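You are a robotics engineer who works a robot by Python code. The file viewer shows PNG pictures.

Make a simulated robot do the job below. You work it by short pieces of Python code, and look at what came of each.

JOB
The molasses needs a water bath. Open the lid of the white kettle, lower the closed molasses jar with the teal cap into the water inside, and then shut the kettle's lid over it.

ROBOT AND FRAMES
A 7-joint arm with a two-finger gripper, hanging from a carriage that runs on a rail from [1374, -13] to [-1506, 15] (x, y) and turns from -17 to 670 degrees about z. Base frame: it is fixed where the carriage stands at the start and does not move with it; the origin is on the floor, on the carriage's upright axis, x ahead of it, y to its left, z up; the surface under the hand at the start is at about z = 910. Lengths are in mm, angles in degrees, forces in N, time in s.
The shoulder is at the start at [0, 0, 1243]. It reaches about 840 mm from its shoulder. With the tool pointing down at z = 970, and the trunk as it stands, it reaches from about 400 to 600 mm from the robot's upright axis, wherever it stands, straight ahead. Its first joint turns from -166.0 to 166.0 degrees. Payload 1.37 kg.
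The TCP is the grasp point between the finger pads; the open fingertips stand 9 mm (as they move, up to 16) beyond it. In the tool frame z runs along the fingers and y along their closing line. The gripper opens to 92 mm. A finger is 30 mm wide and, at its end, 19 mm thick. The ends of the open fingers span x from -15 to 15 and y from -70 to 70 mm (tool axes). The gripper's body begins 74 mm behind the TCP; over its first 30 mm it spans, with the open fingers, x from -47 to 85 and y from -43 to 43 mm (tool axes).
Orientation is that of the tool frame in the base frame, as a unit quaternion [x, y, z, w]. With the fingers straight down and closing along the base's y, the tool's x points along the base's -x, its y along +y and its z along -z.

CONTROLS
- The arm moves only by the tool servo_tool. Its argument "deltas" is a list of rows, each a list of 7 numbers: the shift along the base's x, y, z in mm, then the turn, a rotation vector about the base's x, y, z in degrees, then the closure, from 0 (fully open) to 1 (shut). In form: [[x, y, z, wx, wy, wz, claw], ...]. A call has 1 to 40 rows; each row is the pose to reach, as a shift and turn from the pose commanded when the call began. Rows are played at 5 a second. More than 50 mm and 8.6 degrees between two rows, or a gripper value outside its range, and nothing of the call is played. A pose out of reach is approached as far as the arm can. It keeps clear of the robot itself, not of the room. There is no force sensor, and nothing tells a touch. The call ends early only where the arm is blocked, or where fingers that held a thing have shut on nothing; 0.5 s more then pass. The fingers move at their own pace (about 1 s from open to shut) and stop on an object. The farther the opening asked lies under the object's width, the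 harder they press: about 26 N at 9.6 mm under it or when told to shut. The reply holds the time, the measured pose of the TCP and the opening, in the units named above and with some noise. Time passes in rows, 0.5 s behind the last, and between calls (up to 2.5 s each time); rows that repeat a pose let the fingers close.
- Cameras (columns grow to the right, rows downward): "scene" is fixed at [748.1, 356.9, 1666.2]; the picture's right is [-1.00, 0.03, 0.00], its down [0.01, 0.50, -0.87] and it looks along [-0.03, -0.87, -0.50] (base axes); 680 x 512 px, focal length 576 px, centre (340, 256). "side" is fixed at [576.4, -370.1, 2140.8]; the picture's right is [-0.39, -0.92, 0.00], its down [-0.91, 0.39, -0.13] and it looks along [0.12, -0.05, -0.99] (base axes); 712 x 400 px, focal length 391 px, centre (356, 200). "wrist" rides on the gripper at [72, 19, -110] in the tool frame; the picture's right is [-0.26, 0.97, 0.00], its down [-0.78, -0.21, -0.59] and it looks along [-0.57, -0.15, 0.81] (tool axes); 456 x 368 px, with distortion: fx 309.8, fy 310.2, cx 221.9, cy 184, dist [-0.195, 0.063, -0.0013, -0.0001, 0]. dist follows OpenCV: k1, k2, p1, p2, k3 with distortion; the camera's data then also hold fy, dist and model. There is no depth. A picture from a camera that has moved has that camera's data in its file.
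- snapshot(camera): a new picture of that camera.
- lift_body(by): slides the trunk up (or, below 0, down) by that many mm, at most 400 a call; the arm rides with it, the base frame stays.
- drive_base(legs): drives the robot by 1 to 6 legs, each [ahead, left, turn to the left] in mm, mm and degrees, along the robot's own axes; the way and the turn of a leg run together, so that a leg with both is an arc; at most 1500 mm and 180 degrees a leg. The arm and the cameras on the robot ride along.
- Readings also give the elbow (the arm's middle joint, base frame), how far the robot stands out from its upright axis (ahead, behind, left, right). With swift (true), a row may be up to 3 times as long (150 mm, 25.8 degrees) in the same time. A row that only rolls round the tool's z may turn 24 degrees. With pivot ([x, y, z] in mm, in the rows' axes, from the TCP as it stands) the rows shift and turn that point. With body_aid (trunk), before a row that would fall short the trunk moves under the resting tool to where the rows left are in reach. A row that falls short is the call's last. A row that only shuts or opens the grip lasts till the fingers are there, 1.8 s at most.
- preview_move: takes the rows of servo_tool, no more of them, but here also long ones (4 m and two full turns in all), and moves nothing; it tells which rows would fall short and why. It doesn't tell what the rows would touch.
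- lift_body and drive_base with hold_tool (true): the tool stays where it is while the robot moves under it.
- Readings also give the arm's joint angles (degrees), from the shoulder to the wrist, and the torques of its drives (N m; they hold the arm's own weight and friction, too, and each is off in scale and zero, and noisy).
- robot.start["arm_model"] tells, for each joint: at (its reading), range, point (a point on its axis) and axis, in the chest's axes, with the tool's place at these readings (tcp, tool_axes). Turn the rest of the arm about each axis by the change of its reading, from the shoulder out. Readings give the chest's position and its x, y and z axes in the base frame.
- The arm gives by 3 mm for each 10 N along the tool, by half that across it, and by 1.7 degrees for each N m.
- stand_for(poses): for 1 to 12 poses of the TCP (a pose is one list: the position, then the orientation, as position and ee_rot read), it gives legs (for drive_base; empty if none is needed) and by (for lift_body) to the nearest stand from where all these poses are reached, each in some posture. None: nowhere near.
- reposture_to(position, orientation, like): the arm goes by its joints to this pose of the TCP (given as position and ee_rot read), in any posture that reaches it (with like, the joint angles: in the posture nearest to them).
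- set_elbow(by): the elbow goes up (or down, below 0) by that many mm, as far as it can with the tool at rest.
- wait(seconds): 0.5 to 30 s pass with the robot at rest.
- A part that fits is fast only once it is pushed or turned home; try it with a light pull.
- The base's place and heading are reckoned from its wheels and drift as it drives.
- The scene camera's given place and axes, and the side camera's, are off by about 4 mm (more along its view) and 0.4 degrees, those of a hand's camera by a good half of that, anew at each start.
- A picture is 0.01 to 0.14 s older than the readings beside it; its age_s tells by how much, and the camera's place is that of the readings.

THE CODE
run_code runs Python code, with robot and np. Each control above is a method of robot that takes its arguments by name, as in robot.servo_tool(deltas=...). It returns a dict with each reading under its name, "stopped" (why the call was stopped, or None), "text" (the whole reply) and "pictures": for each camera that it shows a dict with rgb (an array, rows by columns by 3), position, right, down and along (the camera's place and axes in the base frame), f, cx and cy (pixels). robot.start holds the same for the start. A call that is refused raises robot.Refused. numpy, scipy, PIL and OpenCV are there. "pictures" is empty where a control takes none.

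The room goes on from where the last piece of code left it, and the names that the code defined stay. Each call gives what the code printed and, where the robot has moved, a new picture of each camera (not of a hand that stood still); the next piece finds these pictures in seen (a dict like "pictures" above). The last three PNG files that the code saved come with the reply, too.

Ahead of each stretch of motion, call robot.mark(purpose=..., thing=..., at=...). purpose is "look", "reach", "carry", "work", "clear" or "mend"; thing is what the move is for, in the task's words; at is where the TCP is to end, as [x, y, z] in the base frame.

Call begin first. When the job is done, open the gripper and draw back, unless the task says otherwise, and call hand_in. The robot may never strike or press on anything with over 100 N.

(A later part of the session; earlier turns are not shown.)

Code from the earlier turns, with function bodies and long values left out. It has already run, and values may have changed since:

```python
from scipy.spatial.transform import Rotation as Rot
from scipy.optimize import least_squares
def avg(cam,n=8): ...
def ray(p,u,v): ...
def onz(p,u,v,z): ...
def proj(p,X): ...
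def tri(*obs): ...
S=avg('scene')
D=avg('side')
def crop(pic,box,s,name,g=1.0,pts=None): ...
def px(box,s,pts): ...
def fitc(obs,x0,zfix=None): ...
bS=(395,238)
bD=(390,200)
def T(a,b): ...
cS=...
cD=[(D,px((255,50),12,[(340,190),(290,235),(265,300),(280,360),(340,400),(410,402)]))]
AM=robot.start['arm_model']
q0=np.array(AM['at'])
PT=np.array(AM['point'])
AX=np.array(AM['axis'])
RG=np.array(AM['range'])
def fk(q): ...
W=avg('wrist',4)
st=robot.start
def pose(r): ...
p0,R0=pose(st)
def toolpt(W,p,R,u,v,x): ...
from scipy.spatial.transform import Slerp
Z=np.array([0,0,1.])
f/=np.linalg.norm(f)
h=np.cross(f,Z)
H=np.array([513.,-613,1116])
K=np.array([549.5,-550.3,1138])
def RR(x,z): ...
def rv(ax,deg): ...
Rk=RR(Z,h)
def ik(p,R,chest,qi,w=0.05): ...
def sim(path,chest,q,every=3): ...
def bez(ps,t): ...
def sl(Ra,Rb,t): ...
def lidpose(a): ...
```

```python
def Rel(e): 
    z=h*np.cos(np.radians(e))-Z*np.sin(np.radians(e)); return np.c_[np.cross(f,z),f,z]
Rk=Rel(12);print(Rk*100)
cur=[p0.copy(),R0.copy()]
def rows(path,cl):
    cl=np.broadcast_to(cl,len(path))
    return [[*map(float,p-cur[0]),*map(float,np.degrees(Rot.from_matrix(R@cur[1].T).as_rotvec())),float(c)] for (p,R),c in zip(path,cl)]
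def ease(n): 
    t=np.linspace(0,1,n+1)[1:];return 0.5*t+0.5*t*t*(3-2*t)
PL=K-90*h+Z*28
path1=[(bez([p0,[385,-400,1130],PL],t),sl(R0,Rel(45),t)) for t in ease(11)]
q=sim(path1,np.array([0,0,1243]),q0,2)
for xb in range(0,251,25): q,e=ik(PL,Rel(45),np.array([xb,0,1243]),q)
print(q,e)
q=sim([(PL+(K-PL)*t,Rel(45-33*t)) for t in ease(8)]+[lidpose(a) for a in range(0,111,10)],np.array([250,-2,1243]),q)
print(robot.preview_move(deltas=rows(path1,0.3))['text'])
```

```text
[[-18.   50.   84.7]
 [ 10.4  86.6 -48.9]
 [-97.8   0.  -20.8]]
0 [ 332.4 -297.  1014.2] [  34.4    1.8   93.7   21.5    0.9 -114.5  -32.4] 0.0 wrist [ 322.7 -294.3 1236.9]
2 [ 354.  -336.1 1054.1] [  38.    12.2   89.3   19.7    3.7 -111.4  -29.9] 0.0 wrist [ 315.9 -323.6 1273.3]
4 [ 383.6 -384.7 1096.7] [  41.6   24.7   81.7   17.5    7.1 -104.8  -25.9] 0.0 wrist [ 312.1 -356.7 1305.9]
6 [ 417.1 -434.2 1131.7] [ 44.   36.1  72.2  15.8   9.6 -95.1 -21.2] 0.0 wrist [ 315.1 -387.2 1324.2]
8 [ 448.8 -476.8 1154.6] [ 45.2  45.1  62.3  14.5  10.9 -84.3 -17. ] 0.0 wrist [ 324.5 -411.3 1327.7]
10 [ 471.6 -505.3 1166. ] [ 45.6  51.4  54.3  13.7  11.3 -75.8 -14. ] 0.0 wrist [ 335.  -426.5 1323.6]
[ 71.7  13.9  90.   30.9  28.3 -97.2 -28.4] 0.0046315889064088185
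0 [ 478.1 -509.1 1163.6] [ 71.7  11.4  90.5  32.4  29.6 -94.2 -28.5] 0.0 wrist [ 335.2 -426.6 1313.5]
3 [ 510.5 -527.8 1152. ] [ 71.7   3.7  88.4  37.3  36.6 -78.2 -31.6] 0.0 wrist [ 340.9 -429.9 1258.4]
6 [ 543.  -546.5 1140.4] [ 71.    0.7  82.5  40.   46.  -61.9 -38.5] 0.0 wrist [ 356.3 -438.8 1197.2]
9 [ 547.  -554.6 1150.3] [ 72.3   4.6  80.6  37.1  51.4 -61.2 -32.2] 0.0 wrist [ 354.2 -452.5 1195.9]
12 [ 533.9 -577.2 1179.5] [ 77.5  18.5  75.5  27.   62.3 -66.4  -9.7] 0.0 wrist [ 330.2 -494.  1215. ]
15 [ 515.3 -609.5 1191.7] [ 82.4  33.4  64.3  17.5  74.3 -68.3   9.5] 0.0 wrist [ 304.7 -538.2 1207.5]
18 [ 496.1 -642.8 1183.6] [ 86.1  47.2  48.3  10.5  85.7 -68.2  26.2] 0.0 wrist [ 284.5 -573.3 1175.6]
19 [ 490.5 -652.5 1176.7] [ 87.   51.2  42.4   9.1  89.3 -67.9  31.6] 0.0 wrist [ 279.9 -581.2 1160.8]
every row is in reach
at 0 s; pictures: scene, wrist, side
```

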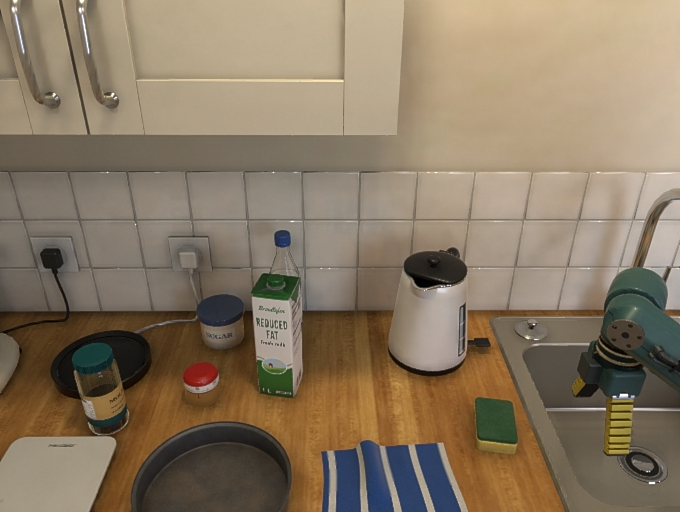

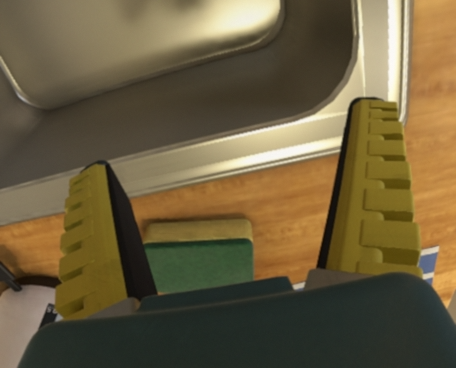

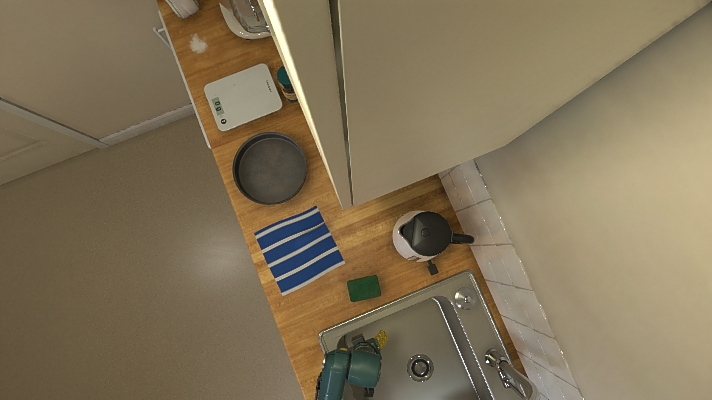

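```python
def show(r):
    for k in ('stopped','position','opening','joint angles','joint torques','robot x, y, heading','chest position','elbow'): print(k,r.get(k))
def sync(r):
    cur[0],cur[1]=pose(r)
def go(path,cl,check=True,**kw):
    global last
    d=rows(path,cl)
    if check:
        t=robot.preview_move(deltas=d)['text']
        if 'every row is in reach' not in t: print('PREVIEW',t);return None
    r=robot.servo_tool(deltas=d,**kw);last=r;show(r)
    if r['stopped']: print(r['text']);sync(r)
    else: cur[0],cur[1]=path[-1][0].copy(),path[-1][1].copy()
    p,R=pose(r);print('err',p-path[-1][0],np.degrees(Rot.from_matrix(R@path[-1][1].T).as_rotvec()))
    return r
robot.mark(purpose='reach',thing='lid of the white kettle',at=K.tolist())
r=robot.drive_base(legs=[[200,-2,0]]);show(r);sync(r)
ps,Rs=cur[0].copy(),cur[1].copy()
path1=[(bez([ps,[490,-410,1150],PL],t),sl(Rs,Rel(45),t)) for t in ease(10)]
r=go(path1,np.linspace(0.04,0.4,10))
```

```text
stopped None
position [530.4, -282.7, 1000.4]
opening 91.6
joint angles [33.1, -1.8, 94.8, 22.1, 0.0, -115.2, -33.1]
joint torques [-1.04, 13.58, 14.07, 8.53, -0.6, 0.14, 0.19]
robot x, y, heading [202.2, -1.8, 0.5]
chest position [203.8, -1.3, 1244.1]
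elbow [331.4, -81.9, 1131.1]
PREVIEW would fall short: row 2 (row 2: joint 3, 6 at its end (1 is at the shoulder); short by 34.0 mm and 5.0 degrees; another posture of the arm reaches the last pose; with body_aid the robot looks for a place from which the rows are in reach)
at 2 s; pictures: scene, wrist, side
```

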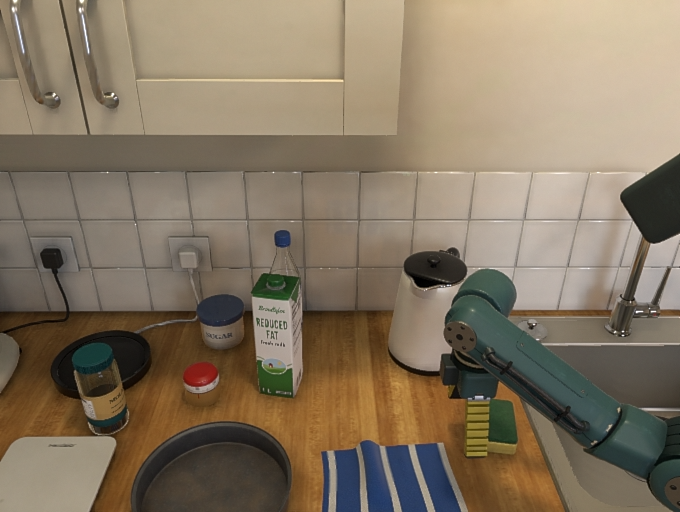

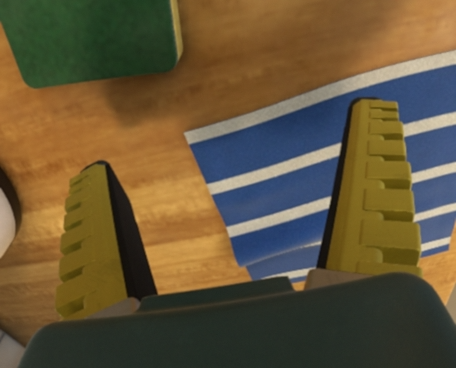

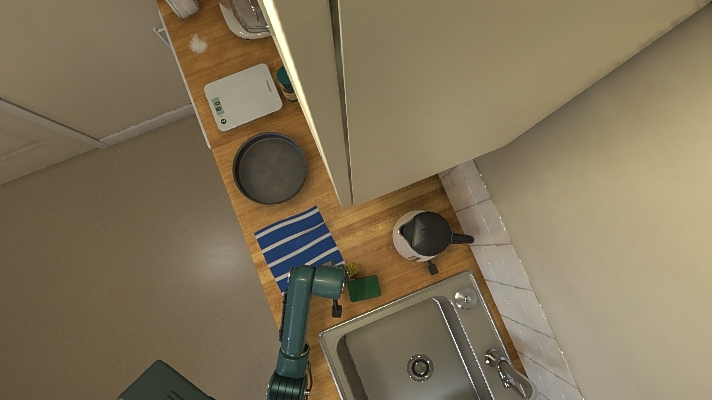

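```python
path1=[(bez([ps,[515,-390,1035],[480,-445,1150],PL],t),sl(Rs,Rel(45),t**1.3)) for t in ease(11)]
C=np.array([543.6,-560.3])
print([round(min(np.linalg.norm((p+R@[0,s*60,14])[:2]-C) for s in (-1,1))) for p,R in path1],[round(p[2]) for p,R in path1])
r=go(path1,np.linspace(0.04,0.4,11))
if r:
    W1=avg('wrist',4);crop(W1,(0,0,456,368),3,'a.png',0.6,pts=[K,H,H+15*h,H-15*h]+[[C[0]+58*np.cos(a),C[1]+58*np.sin(a),1116] for a in np.arange(0,6.28,.2)])
```

```text
[200, 178, 154, 131, 111, 97, 89, 86, 88, 91, 93] [1007, 1018, 1034, 1055, 1078, 1102, 1124, 1142, 1155, 1162, 1166]
stopped None
position [473.4, -504.3, 1165.2]
opening 55.6
joint angles [66.0, 17.0, 88.8, 27.1, 24.5, -93.6, -25.2]
joint torques [-0.76, 16.26, 13.2, 8.71, -0.01, 1.13, 0.27]
robot x, y, heading [206.4, -0.1, 0.3]
chest position [205.0, -1.1, 1243.5]
elbow [281.4, -170.6, 1171.8]
err [ 1.8  1.  -0.8] [0.3 0.  0. ]
at 4 s; pictures: scene, wrist, side, a.png
```

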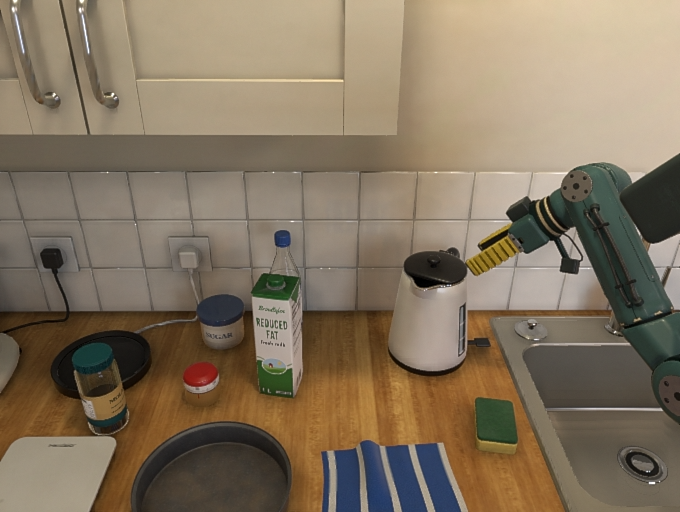

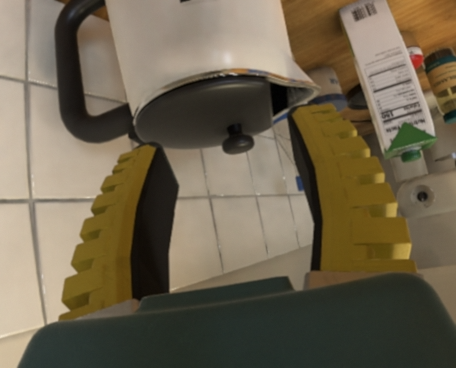

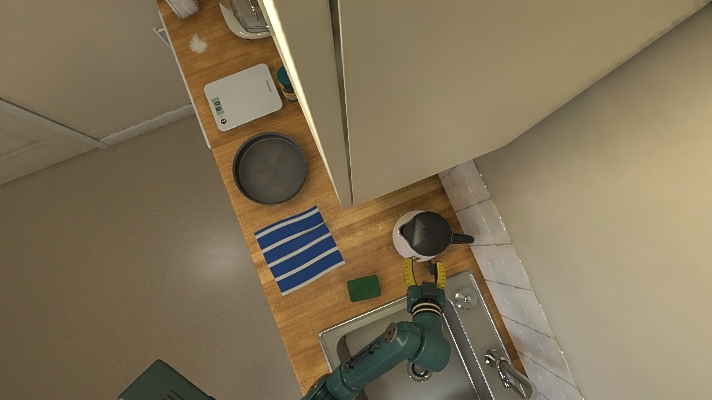

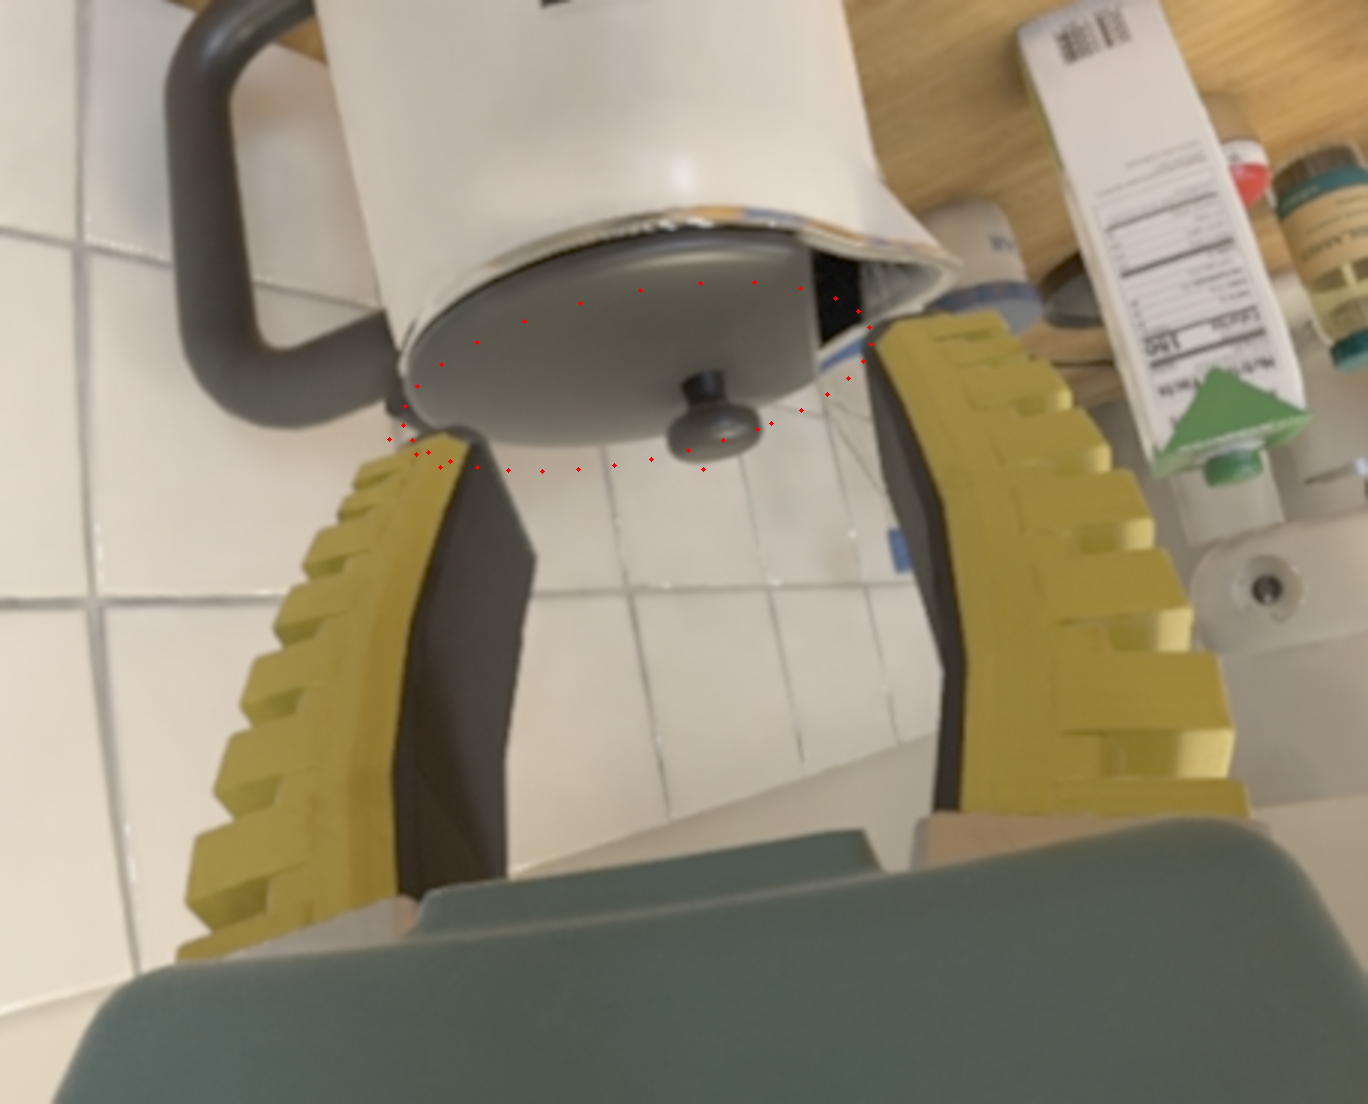

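```python
def avg(cam,n=8):
    rs=[robot.snapshot(camera=cam) for _ in range(n)];ps=[r['pictures'][cam] for r in rs]
    p=dict(ps[-1]); p['rgb']=np.mean([np.asarray(q['rgb'],float) for q in ps],0)
    for k in ('position','right','down','along'): p[k]=np.mean([q[k] for q in ps],0)
    if 'position' in rs[0]: p['tcp']=np.mean([r['position'] for r in rs],0)
    return p
W1=avg('wrist',6);S1=avg('scene',6);D1=avg('side',6);print(W1.get('tcp'),W1['position'])
w=lambda l:px((0,0),3,l)
lidW=w([(408,375),(425,335),(480,290),(560,252),(650,231),(730,226),(795,234),(790,397),(650,440),(560,446),(480,438),(425,412)])
for z in (1104,1107,1110,1113): print(z,fitc([(W1,lidW)],[543,-560,z,58],z))
kS=px(bS,12,[(466,262)])[0];kD=px(bD,12,[(426,390)])[0];kW=w([(714,432)])[0]
print(tri((W1,*kW),(S,*kS)),tri((W1,*kW),(D,*kD)),tri((S,*kS),(D,*kD)))
pt,Rt=pose(last)
tp=[pt+Rt@[x,y,z] for x in (-15,15) for y in (-47,-28,28,47) for z in (15,)]+[pt]
crop(S1,(395,190,600,305),6,'a.png',0.6,pts=tp)
crop(D1,(380,200,480,320),8,'b.png',0.6,pts=tp)
crop(W1,(100,50,350,200),5,'c.png',0.5,pts=tp)
```

```text
None [ 372.8 -423.4 1194.3]
1104 (array([ 554.9, -560.7, 1104. ,   65.6]), np.float64(2.8946438006929043))
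1107 (array([ 548.8, -556.1, 1107. ,   63.4]), np.float64(2.798523149190224))
1110 (array([ 542.8, -551.6, 1110. ,   61.3]), np.float64(2.7023800319061095))
1113 (array([ 536.7, -547. , 1155.4,   59.1]), np.float64(2.60629260647449))
(array([ 550.6, -548.1, 1133.5]), [np.float64(4.3), np.float64(4.3)]) (array([ 550.1, -549.1, 1129.8]), [np.float64(3.0), np.float64(3.0)]) (array([ 549.6, -550.7, 1136.9]), [np.float64(0.8), np.float64(0.8)])
at 4 s; pictures: a.png, b.png, c.png
```

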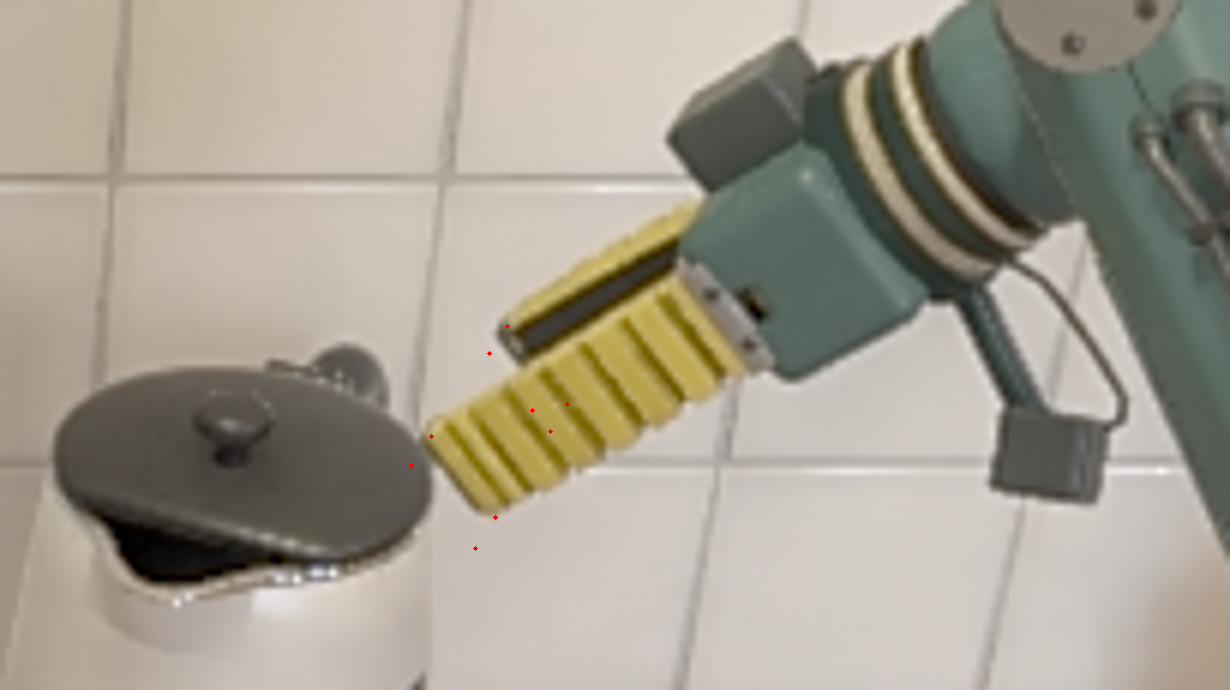

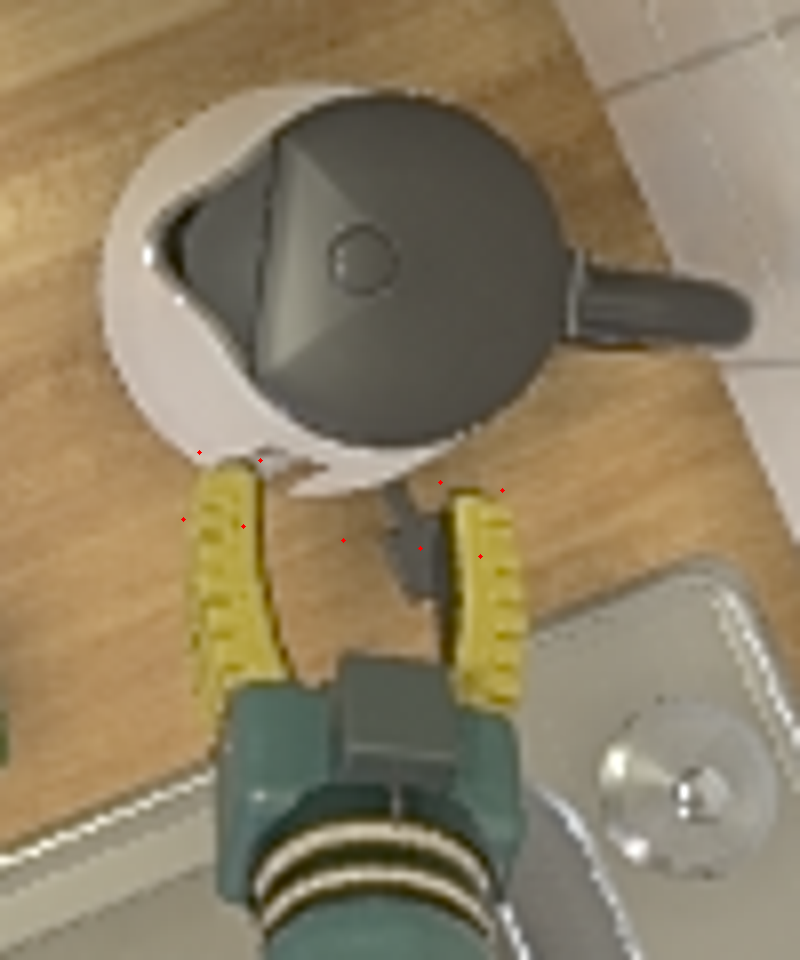

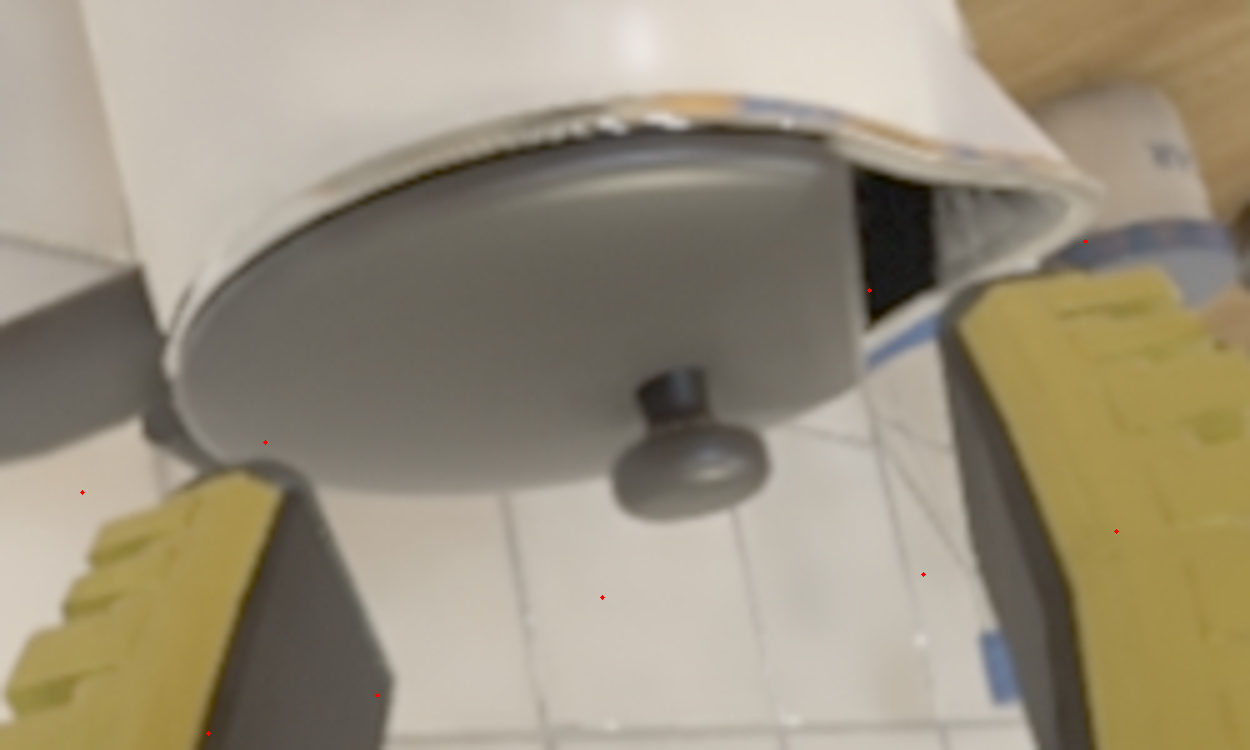

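```python
def fixS(p): p=dict(p);p['cx']=342.6;p['cy']=251.6;return p
def fixD(p): p=dict(p);p['cx']=356.9;p['cy']=200.5;return p
def fixW(p,R): p=dict(p);p['position']=np.array(p['position'])+R@[0,-3.5,0];return p
Sc,Dc,Wc=fixS(S),fixD(D),fixW(W1,Rt)
def kf(X): X=np.array(X);return np.array([(X[:2]-C)@f[:2],(X[:2]-C)@h[:2],X[2]])
for o in ([(Wc,*kW),(Sc,*kS)],[(Wc,*kW),(Dc,*kD)],[(Sc,*kS),(Dc,*kD)],[(Wc,*kW),(Sc,*kS),(Dc,*kD)]):
    X,e=tri(*o);print(X,e,kf(X))
def onplane(p,u,v,X0,n):
    o,d=ray(p,u,v);return o+d*((X0-o)@n)/(d@n)
Kn=X
c5=lambda l:px((100,50),5,l)
for n,q in dict(head_l=(612,482),head_r=(771,460),stem=(672,380),spout=(1100,188),rimback=(165,365),lidback=(178,385)).items(): print(n,kf(onplane(Wc,*c5([q])[0],Kn,h)))
print('hinge near end',kf(onplane(Wc,*c5([(160,422)])[0],Kn-15*h,h)))
print('hinge side',[kf(onz(Dc,*q,1110)) for q in px(bD,12,[(748,372),(735,515),(1005,472),(105,360)])])
print('hinge tri',kf(tri((Sc,*px(bS,12,[(537,158)])[0]),(Dc,*px(bD,12,[(748,372)])[0]))[0]))
```

```text
[ 554.2 -552.3 1127.4] [np.float64(0.5), np.float64(0.5)] [  12.2    5.2 1127.4]
[ 550.7 -550.2 1129.1] [np.float64(0.1), np.float64(0.1)] [  12.3    1.1 1129.1]
[ 552.4 -551.1 1127.2] [np.float64(1.9), np.float64(1.9)] [  12.4    3.  1127.2]
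[ 552.5 -551.  1127.9] [np.float64(0.6), np.float64(2.0), np.float64(1.9)] [  12.5    3.1 1127.9]
head_l [   0.5    3.1 1127.5]
head_r [  24.1    3.1 1129.8]
stem [  12.4    3.1 1114.2]
spout [  81.1    3.1 1100.3]
rimback [ -67.7    3.1 1089.8]
lidback [ -65.8    3.1 1093.8]
hinge near end [ -63.   -11.9 1105.7]
hinge side [array([ -60.8,   15. , 1110. ]), array([ -60.8,  -16.4, 1110. ]), array([-118.6,    0.2, 1110. ]), array([  79.6,    0.2, 1110. ])]
hinge tri [ -61.5   16.9 1104.8]
at 4 s; pictures: none, as the robot has not moved
```

```python
def fk_(a,b,z): return np.r_[C,0]+a*f+b*h+z*Z
Kn=fk_(12.4,2,1128.5);H=fk_(-61.7,2,1105.5)
K=Kn-Rk@[5,0,3];print(K)
cur[0]=cur[0]+[1.2,0.6,-0.5]   # commanded pose as the readings show it
robot.mark(purpose='reach',thing='lid of the white kettle',at=K.tolist())
ps=cur[0].copy()
r=go([(bez([ps,K-35*h+Z*8,K],t),Rel(45-33*min(1,t*1.1))) for t in ease(8)],np.linspace(.4,.5,8))
W2=fixW(avg('wrist',4),cur[1]);S2=fixS(avg('scene',4));D2=fixD(avg('side',4))
crop(W2,(60,60,400,300),4,'a.png',0.6,pts=[Kn,K]);crop(S2,(390,210,550,320),7,'b.png',0.6,pts=[Kn]);crop(D2,(380,200,480,300),8,'c.png',0.6,pts=[Kn])
```

```text
[ 549.9 -549.6 1134. ]
stopped None
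position [550.8, -550.7, 1134.4]
opening 47.3
joint angles [65.5, 5.7, 77.5, 36.6, 44.2, -54.1, -38.3]
joint torques [-1.01, 16.46, 15.41, 9.82, 0.2, 1.3, 0.22]
robot x, y, heading [206.4, -0.1, 0.3]
chest position [204.9, -1.0, 1243.5]
elbow [280.7, -160.5, 1105.8]
err [ 0.9 -1.1  0.4] [0.2 0.3 0.2]
at 6 s; pictures: scene, wrist, side, a.png, b.png, c.png
```

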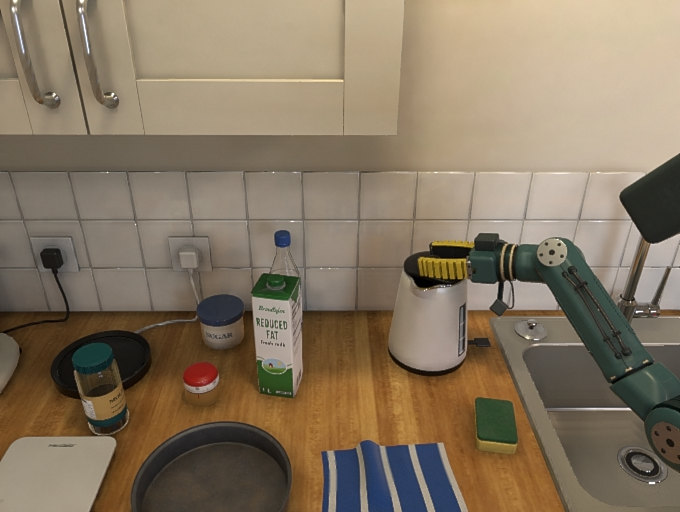

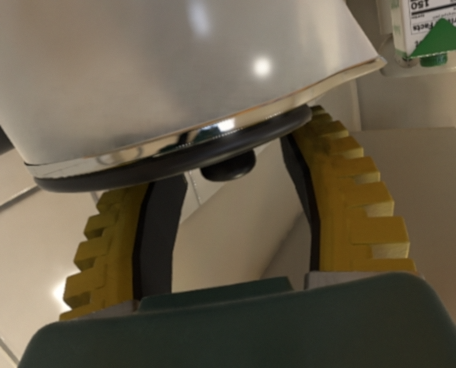

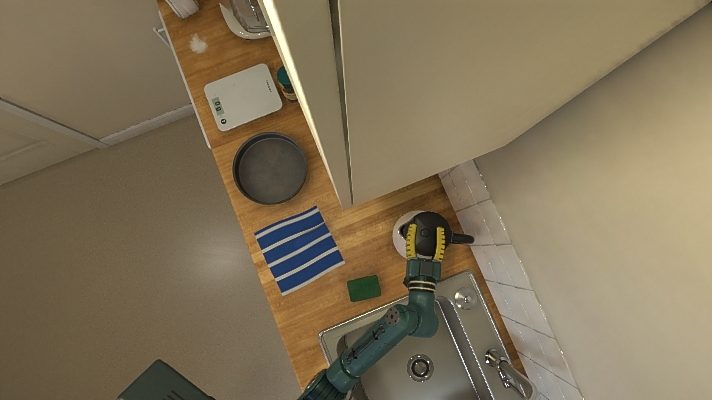

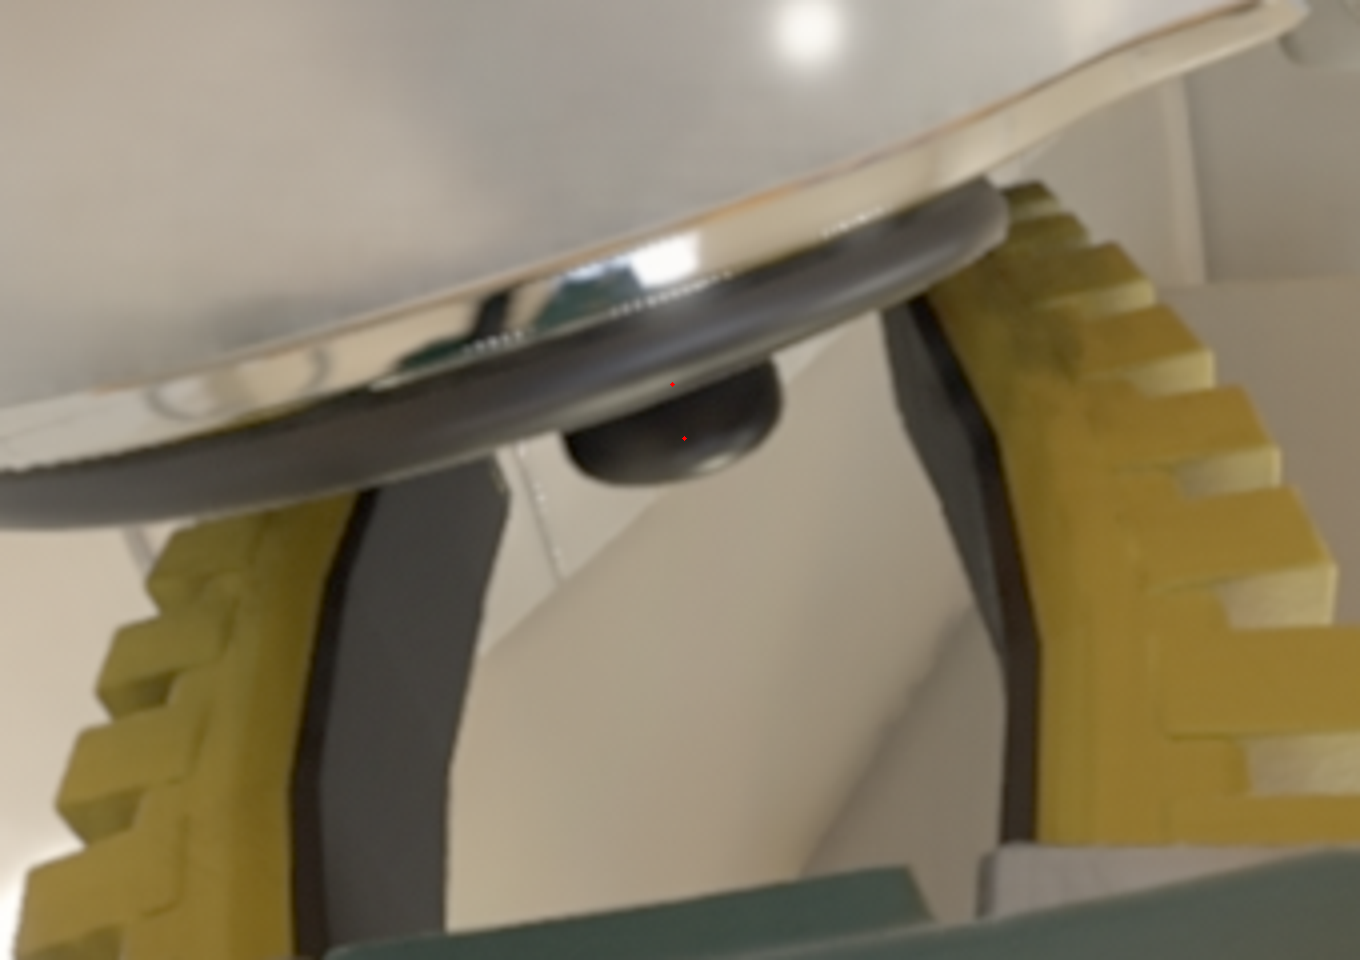

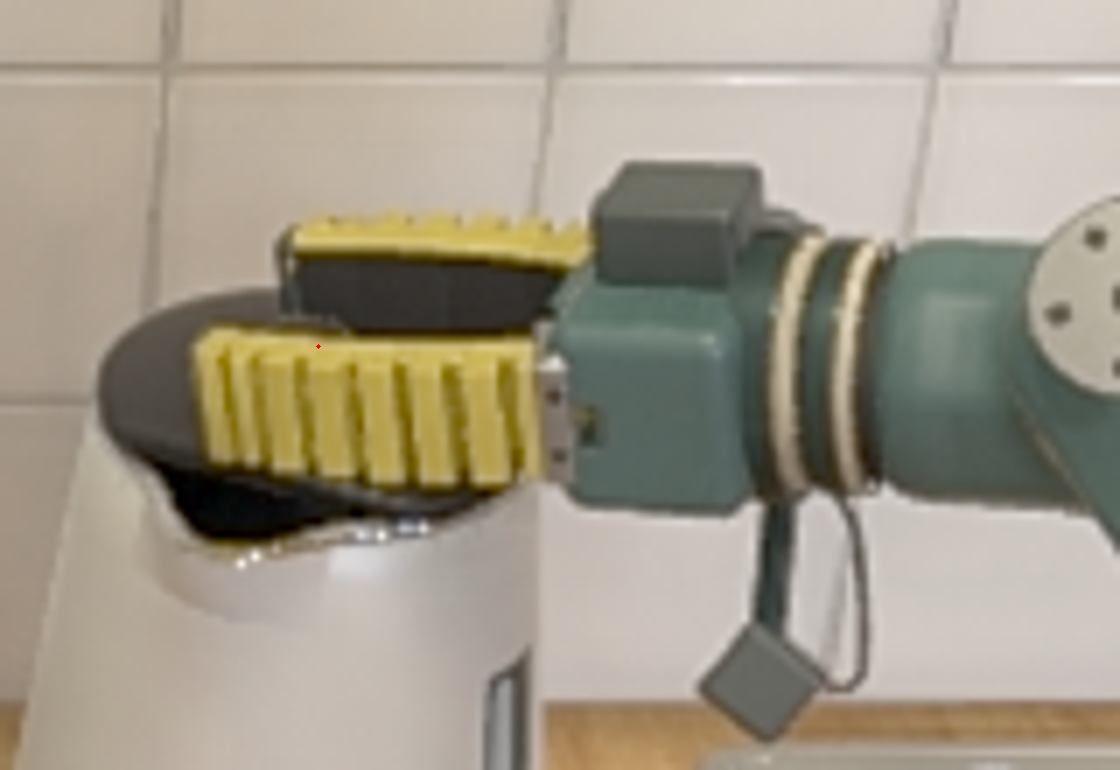

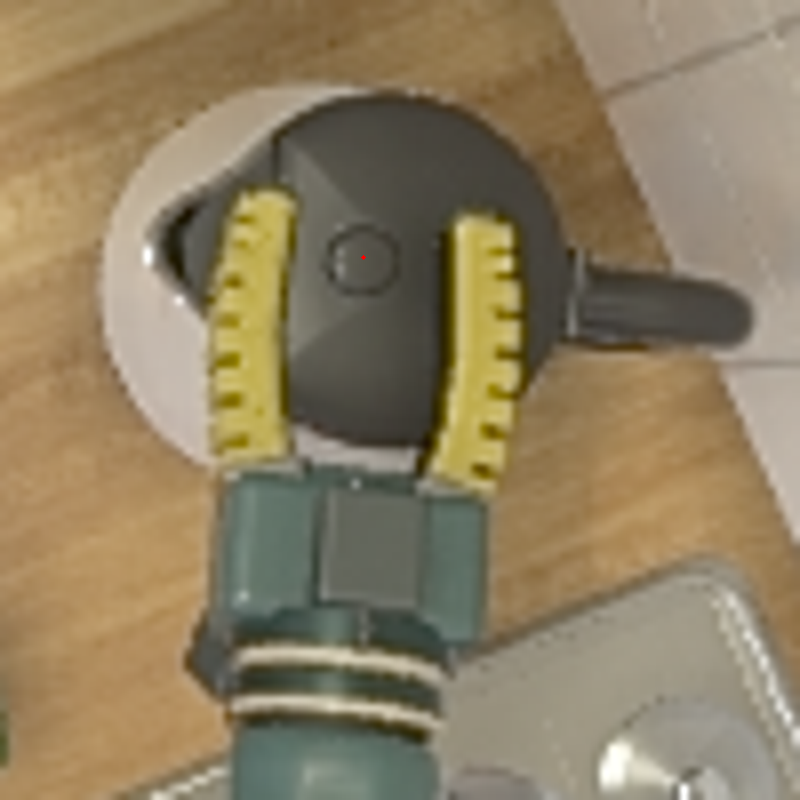

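```python
print(robot.preview_move(deltas=rows([lidpose(a) for a in range(5,111,5)],0.85))['text'])
r=go([lidpose(0)],0.85,check=False)
if 15<r['opening']<32:
    robot.mark(purpose='work',thing='lid of the white kettle',at=lidpose(95)[0].tolist())
    r=go([lidpose(60*t) for t in ease(12)],0.85)
def look():
    global W2,S2,D2
    W2=fixW(avg('wrist',3),cur[1]);S2=fixS(avg('scene',4));D2=fixD(avg('side',4))
look()
crop(W2,(0,0,456,368),2,'a.png',0.6);crop(S2,(370,180,560,390),5,'b.png',0.6);crop(D2,(380,200,490,300),8,'c.png',0.6)
```

```text
every row is in reach
stopped None
position [551.0, -550.8, 1134.4]
opening 16.9
joint angles [65.5, 5.7, 77.5, 36.6, 44.3, -54.1, -38.3]
joint torques [0.16, 15.92, 15.36, 10.0, 0.17, 1.19, 0.07]
robot x, y, heading [206.4, -0.1, 0.3]
chest position [205.1, -1.1, 1243.5]
elbow [280.7, -160.5, 1105.8]
err [ 1.1 -1.2  0.4] [0.1 0.1 0.4]
stopped None
position [518.8, -604.5, 1186.3]
opening 15.0
joint angles [76.8, 33.4, 62.7, 19.5, 68.6, -63.7, 3.1]
joint torques [-1.35, 19.5, 13.23, 8.13, 0.69, 0.57, 0.36]
robot x, y, heading [206.5, -0.1, 0.3]
chest position [204.9, -1.3, 1243.5]
elbow [258.0, -231.3, 1165.5]
err [-0.2 -1.4  2.4] [ 0.  -0.1  0.2]
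at 10 s; pictures: scene, wrist, side, a.png, b.png, c.png
```

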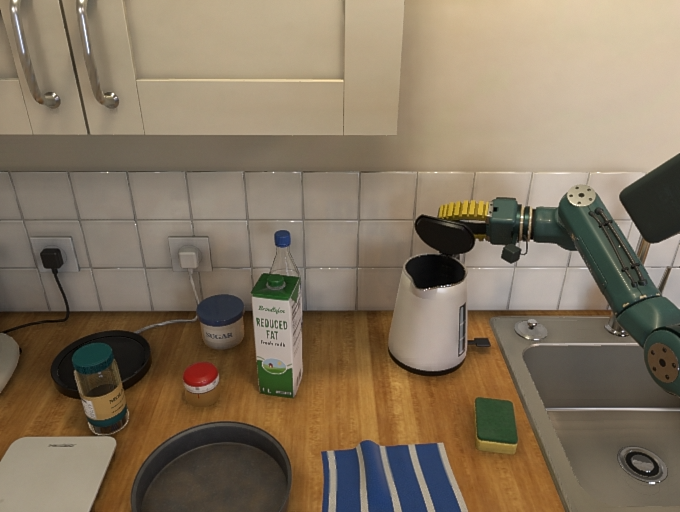

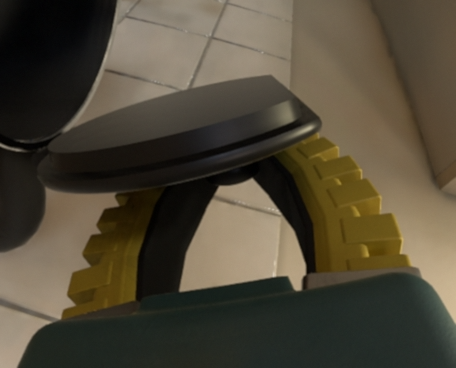

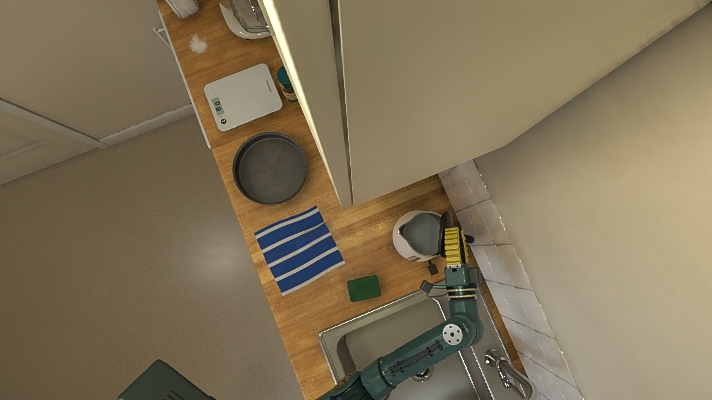

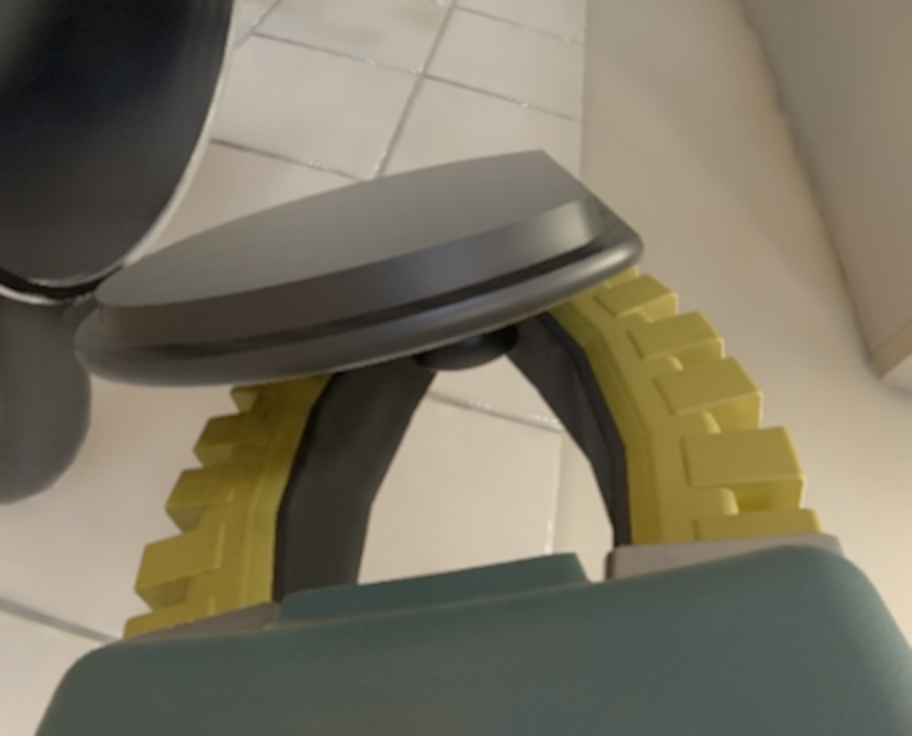

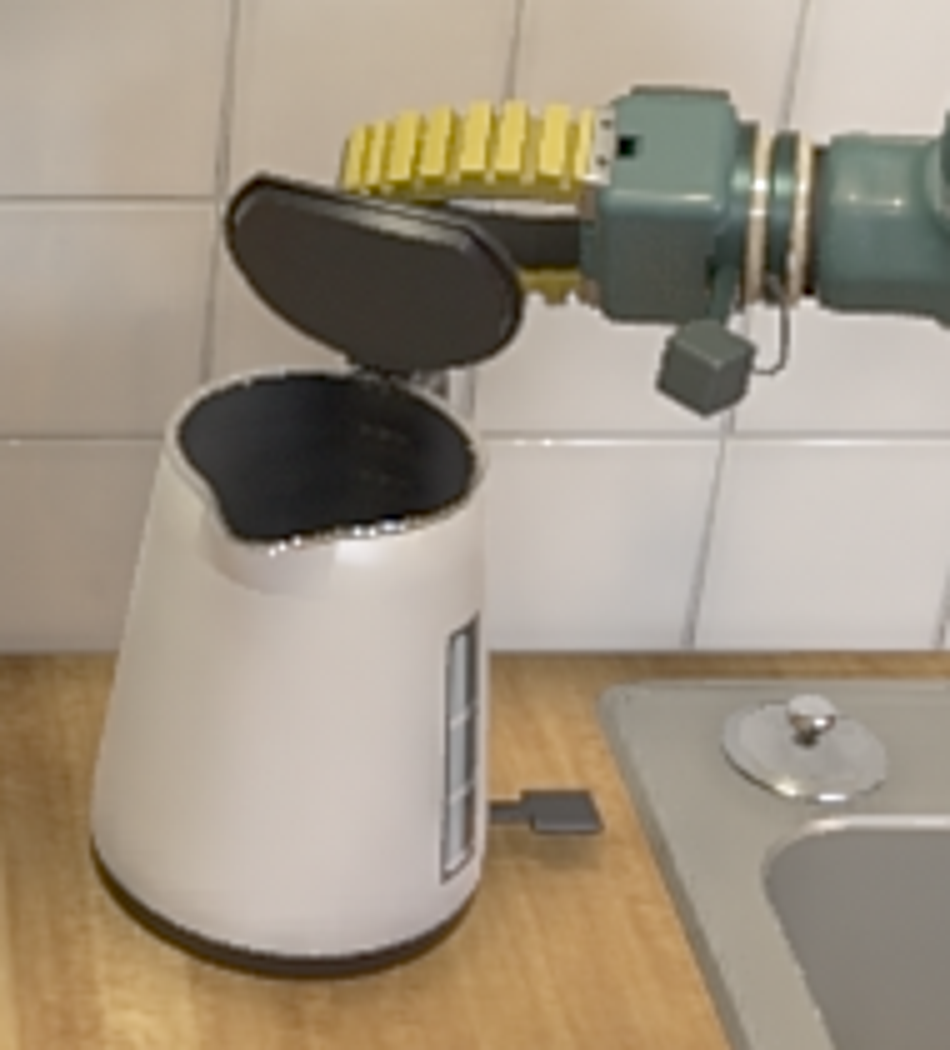

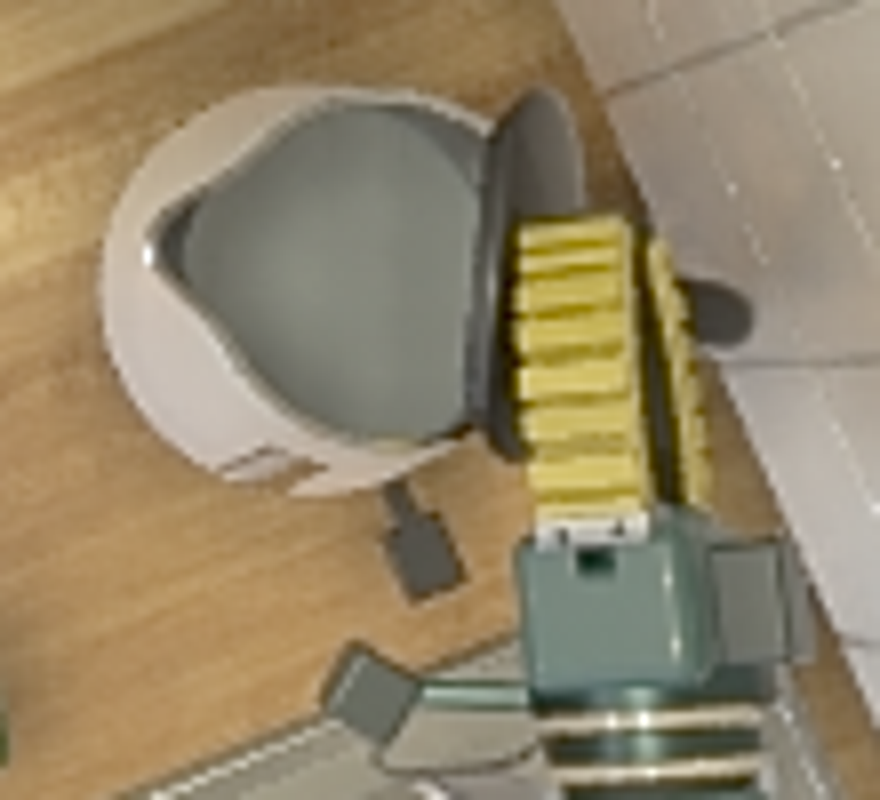

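```python
W60,S60,D60=W2,S2,D2
r=go([lidpose(60+33*t) for t in ease(7)],0.85)
look()
crop(W2,(0,0,456,368),2,'a.png',0.6);crop(S2,(370,180,560,390),5,'b.png',0.6);crop(D2,(380,200,490,300),8,'c.png',0.6)
```

```text
stopped None
position [494.3, -645.6, 1183.3]
opening 16.9
joint angles [81.8, 49.9, 44.0, 12.8, 82.1, -64.5, 18.9]
joint torques [-3.14, 16.54, 10.4, 5.54, 1.04, -0.31, 1.62]
robot x, y, heading [206.4, -0.1, 0.2]
chest position [207.0, -3.8, 1243.3]
elbow [244.1, -270.5, 1187.4]
err [-2.4 -3.8  5.3] [-2.2  1.1 -0.1]
at 12 s; pictures: scene, wrist, side, a.png, b.png, c.png
```

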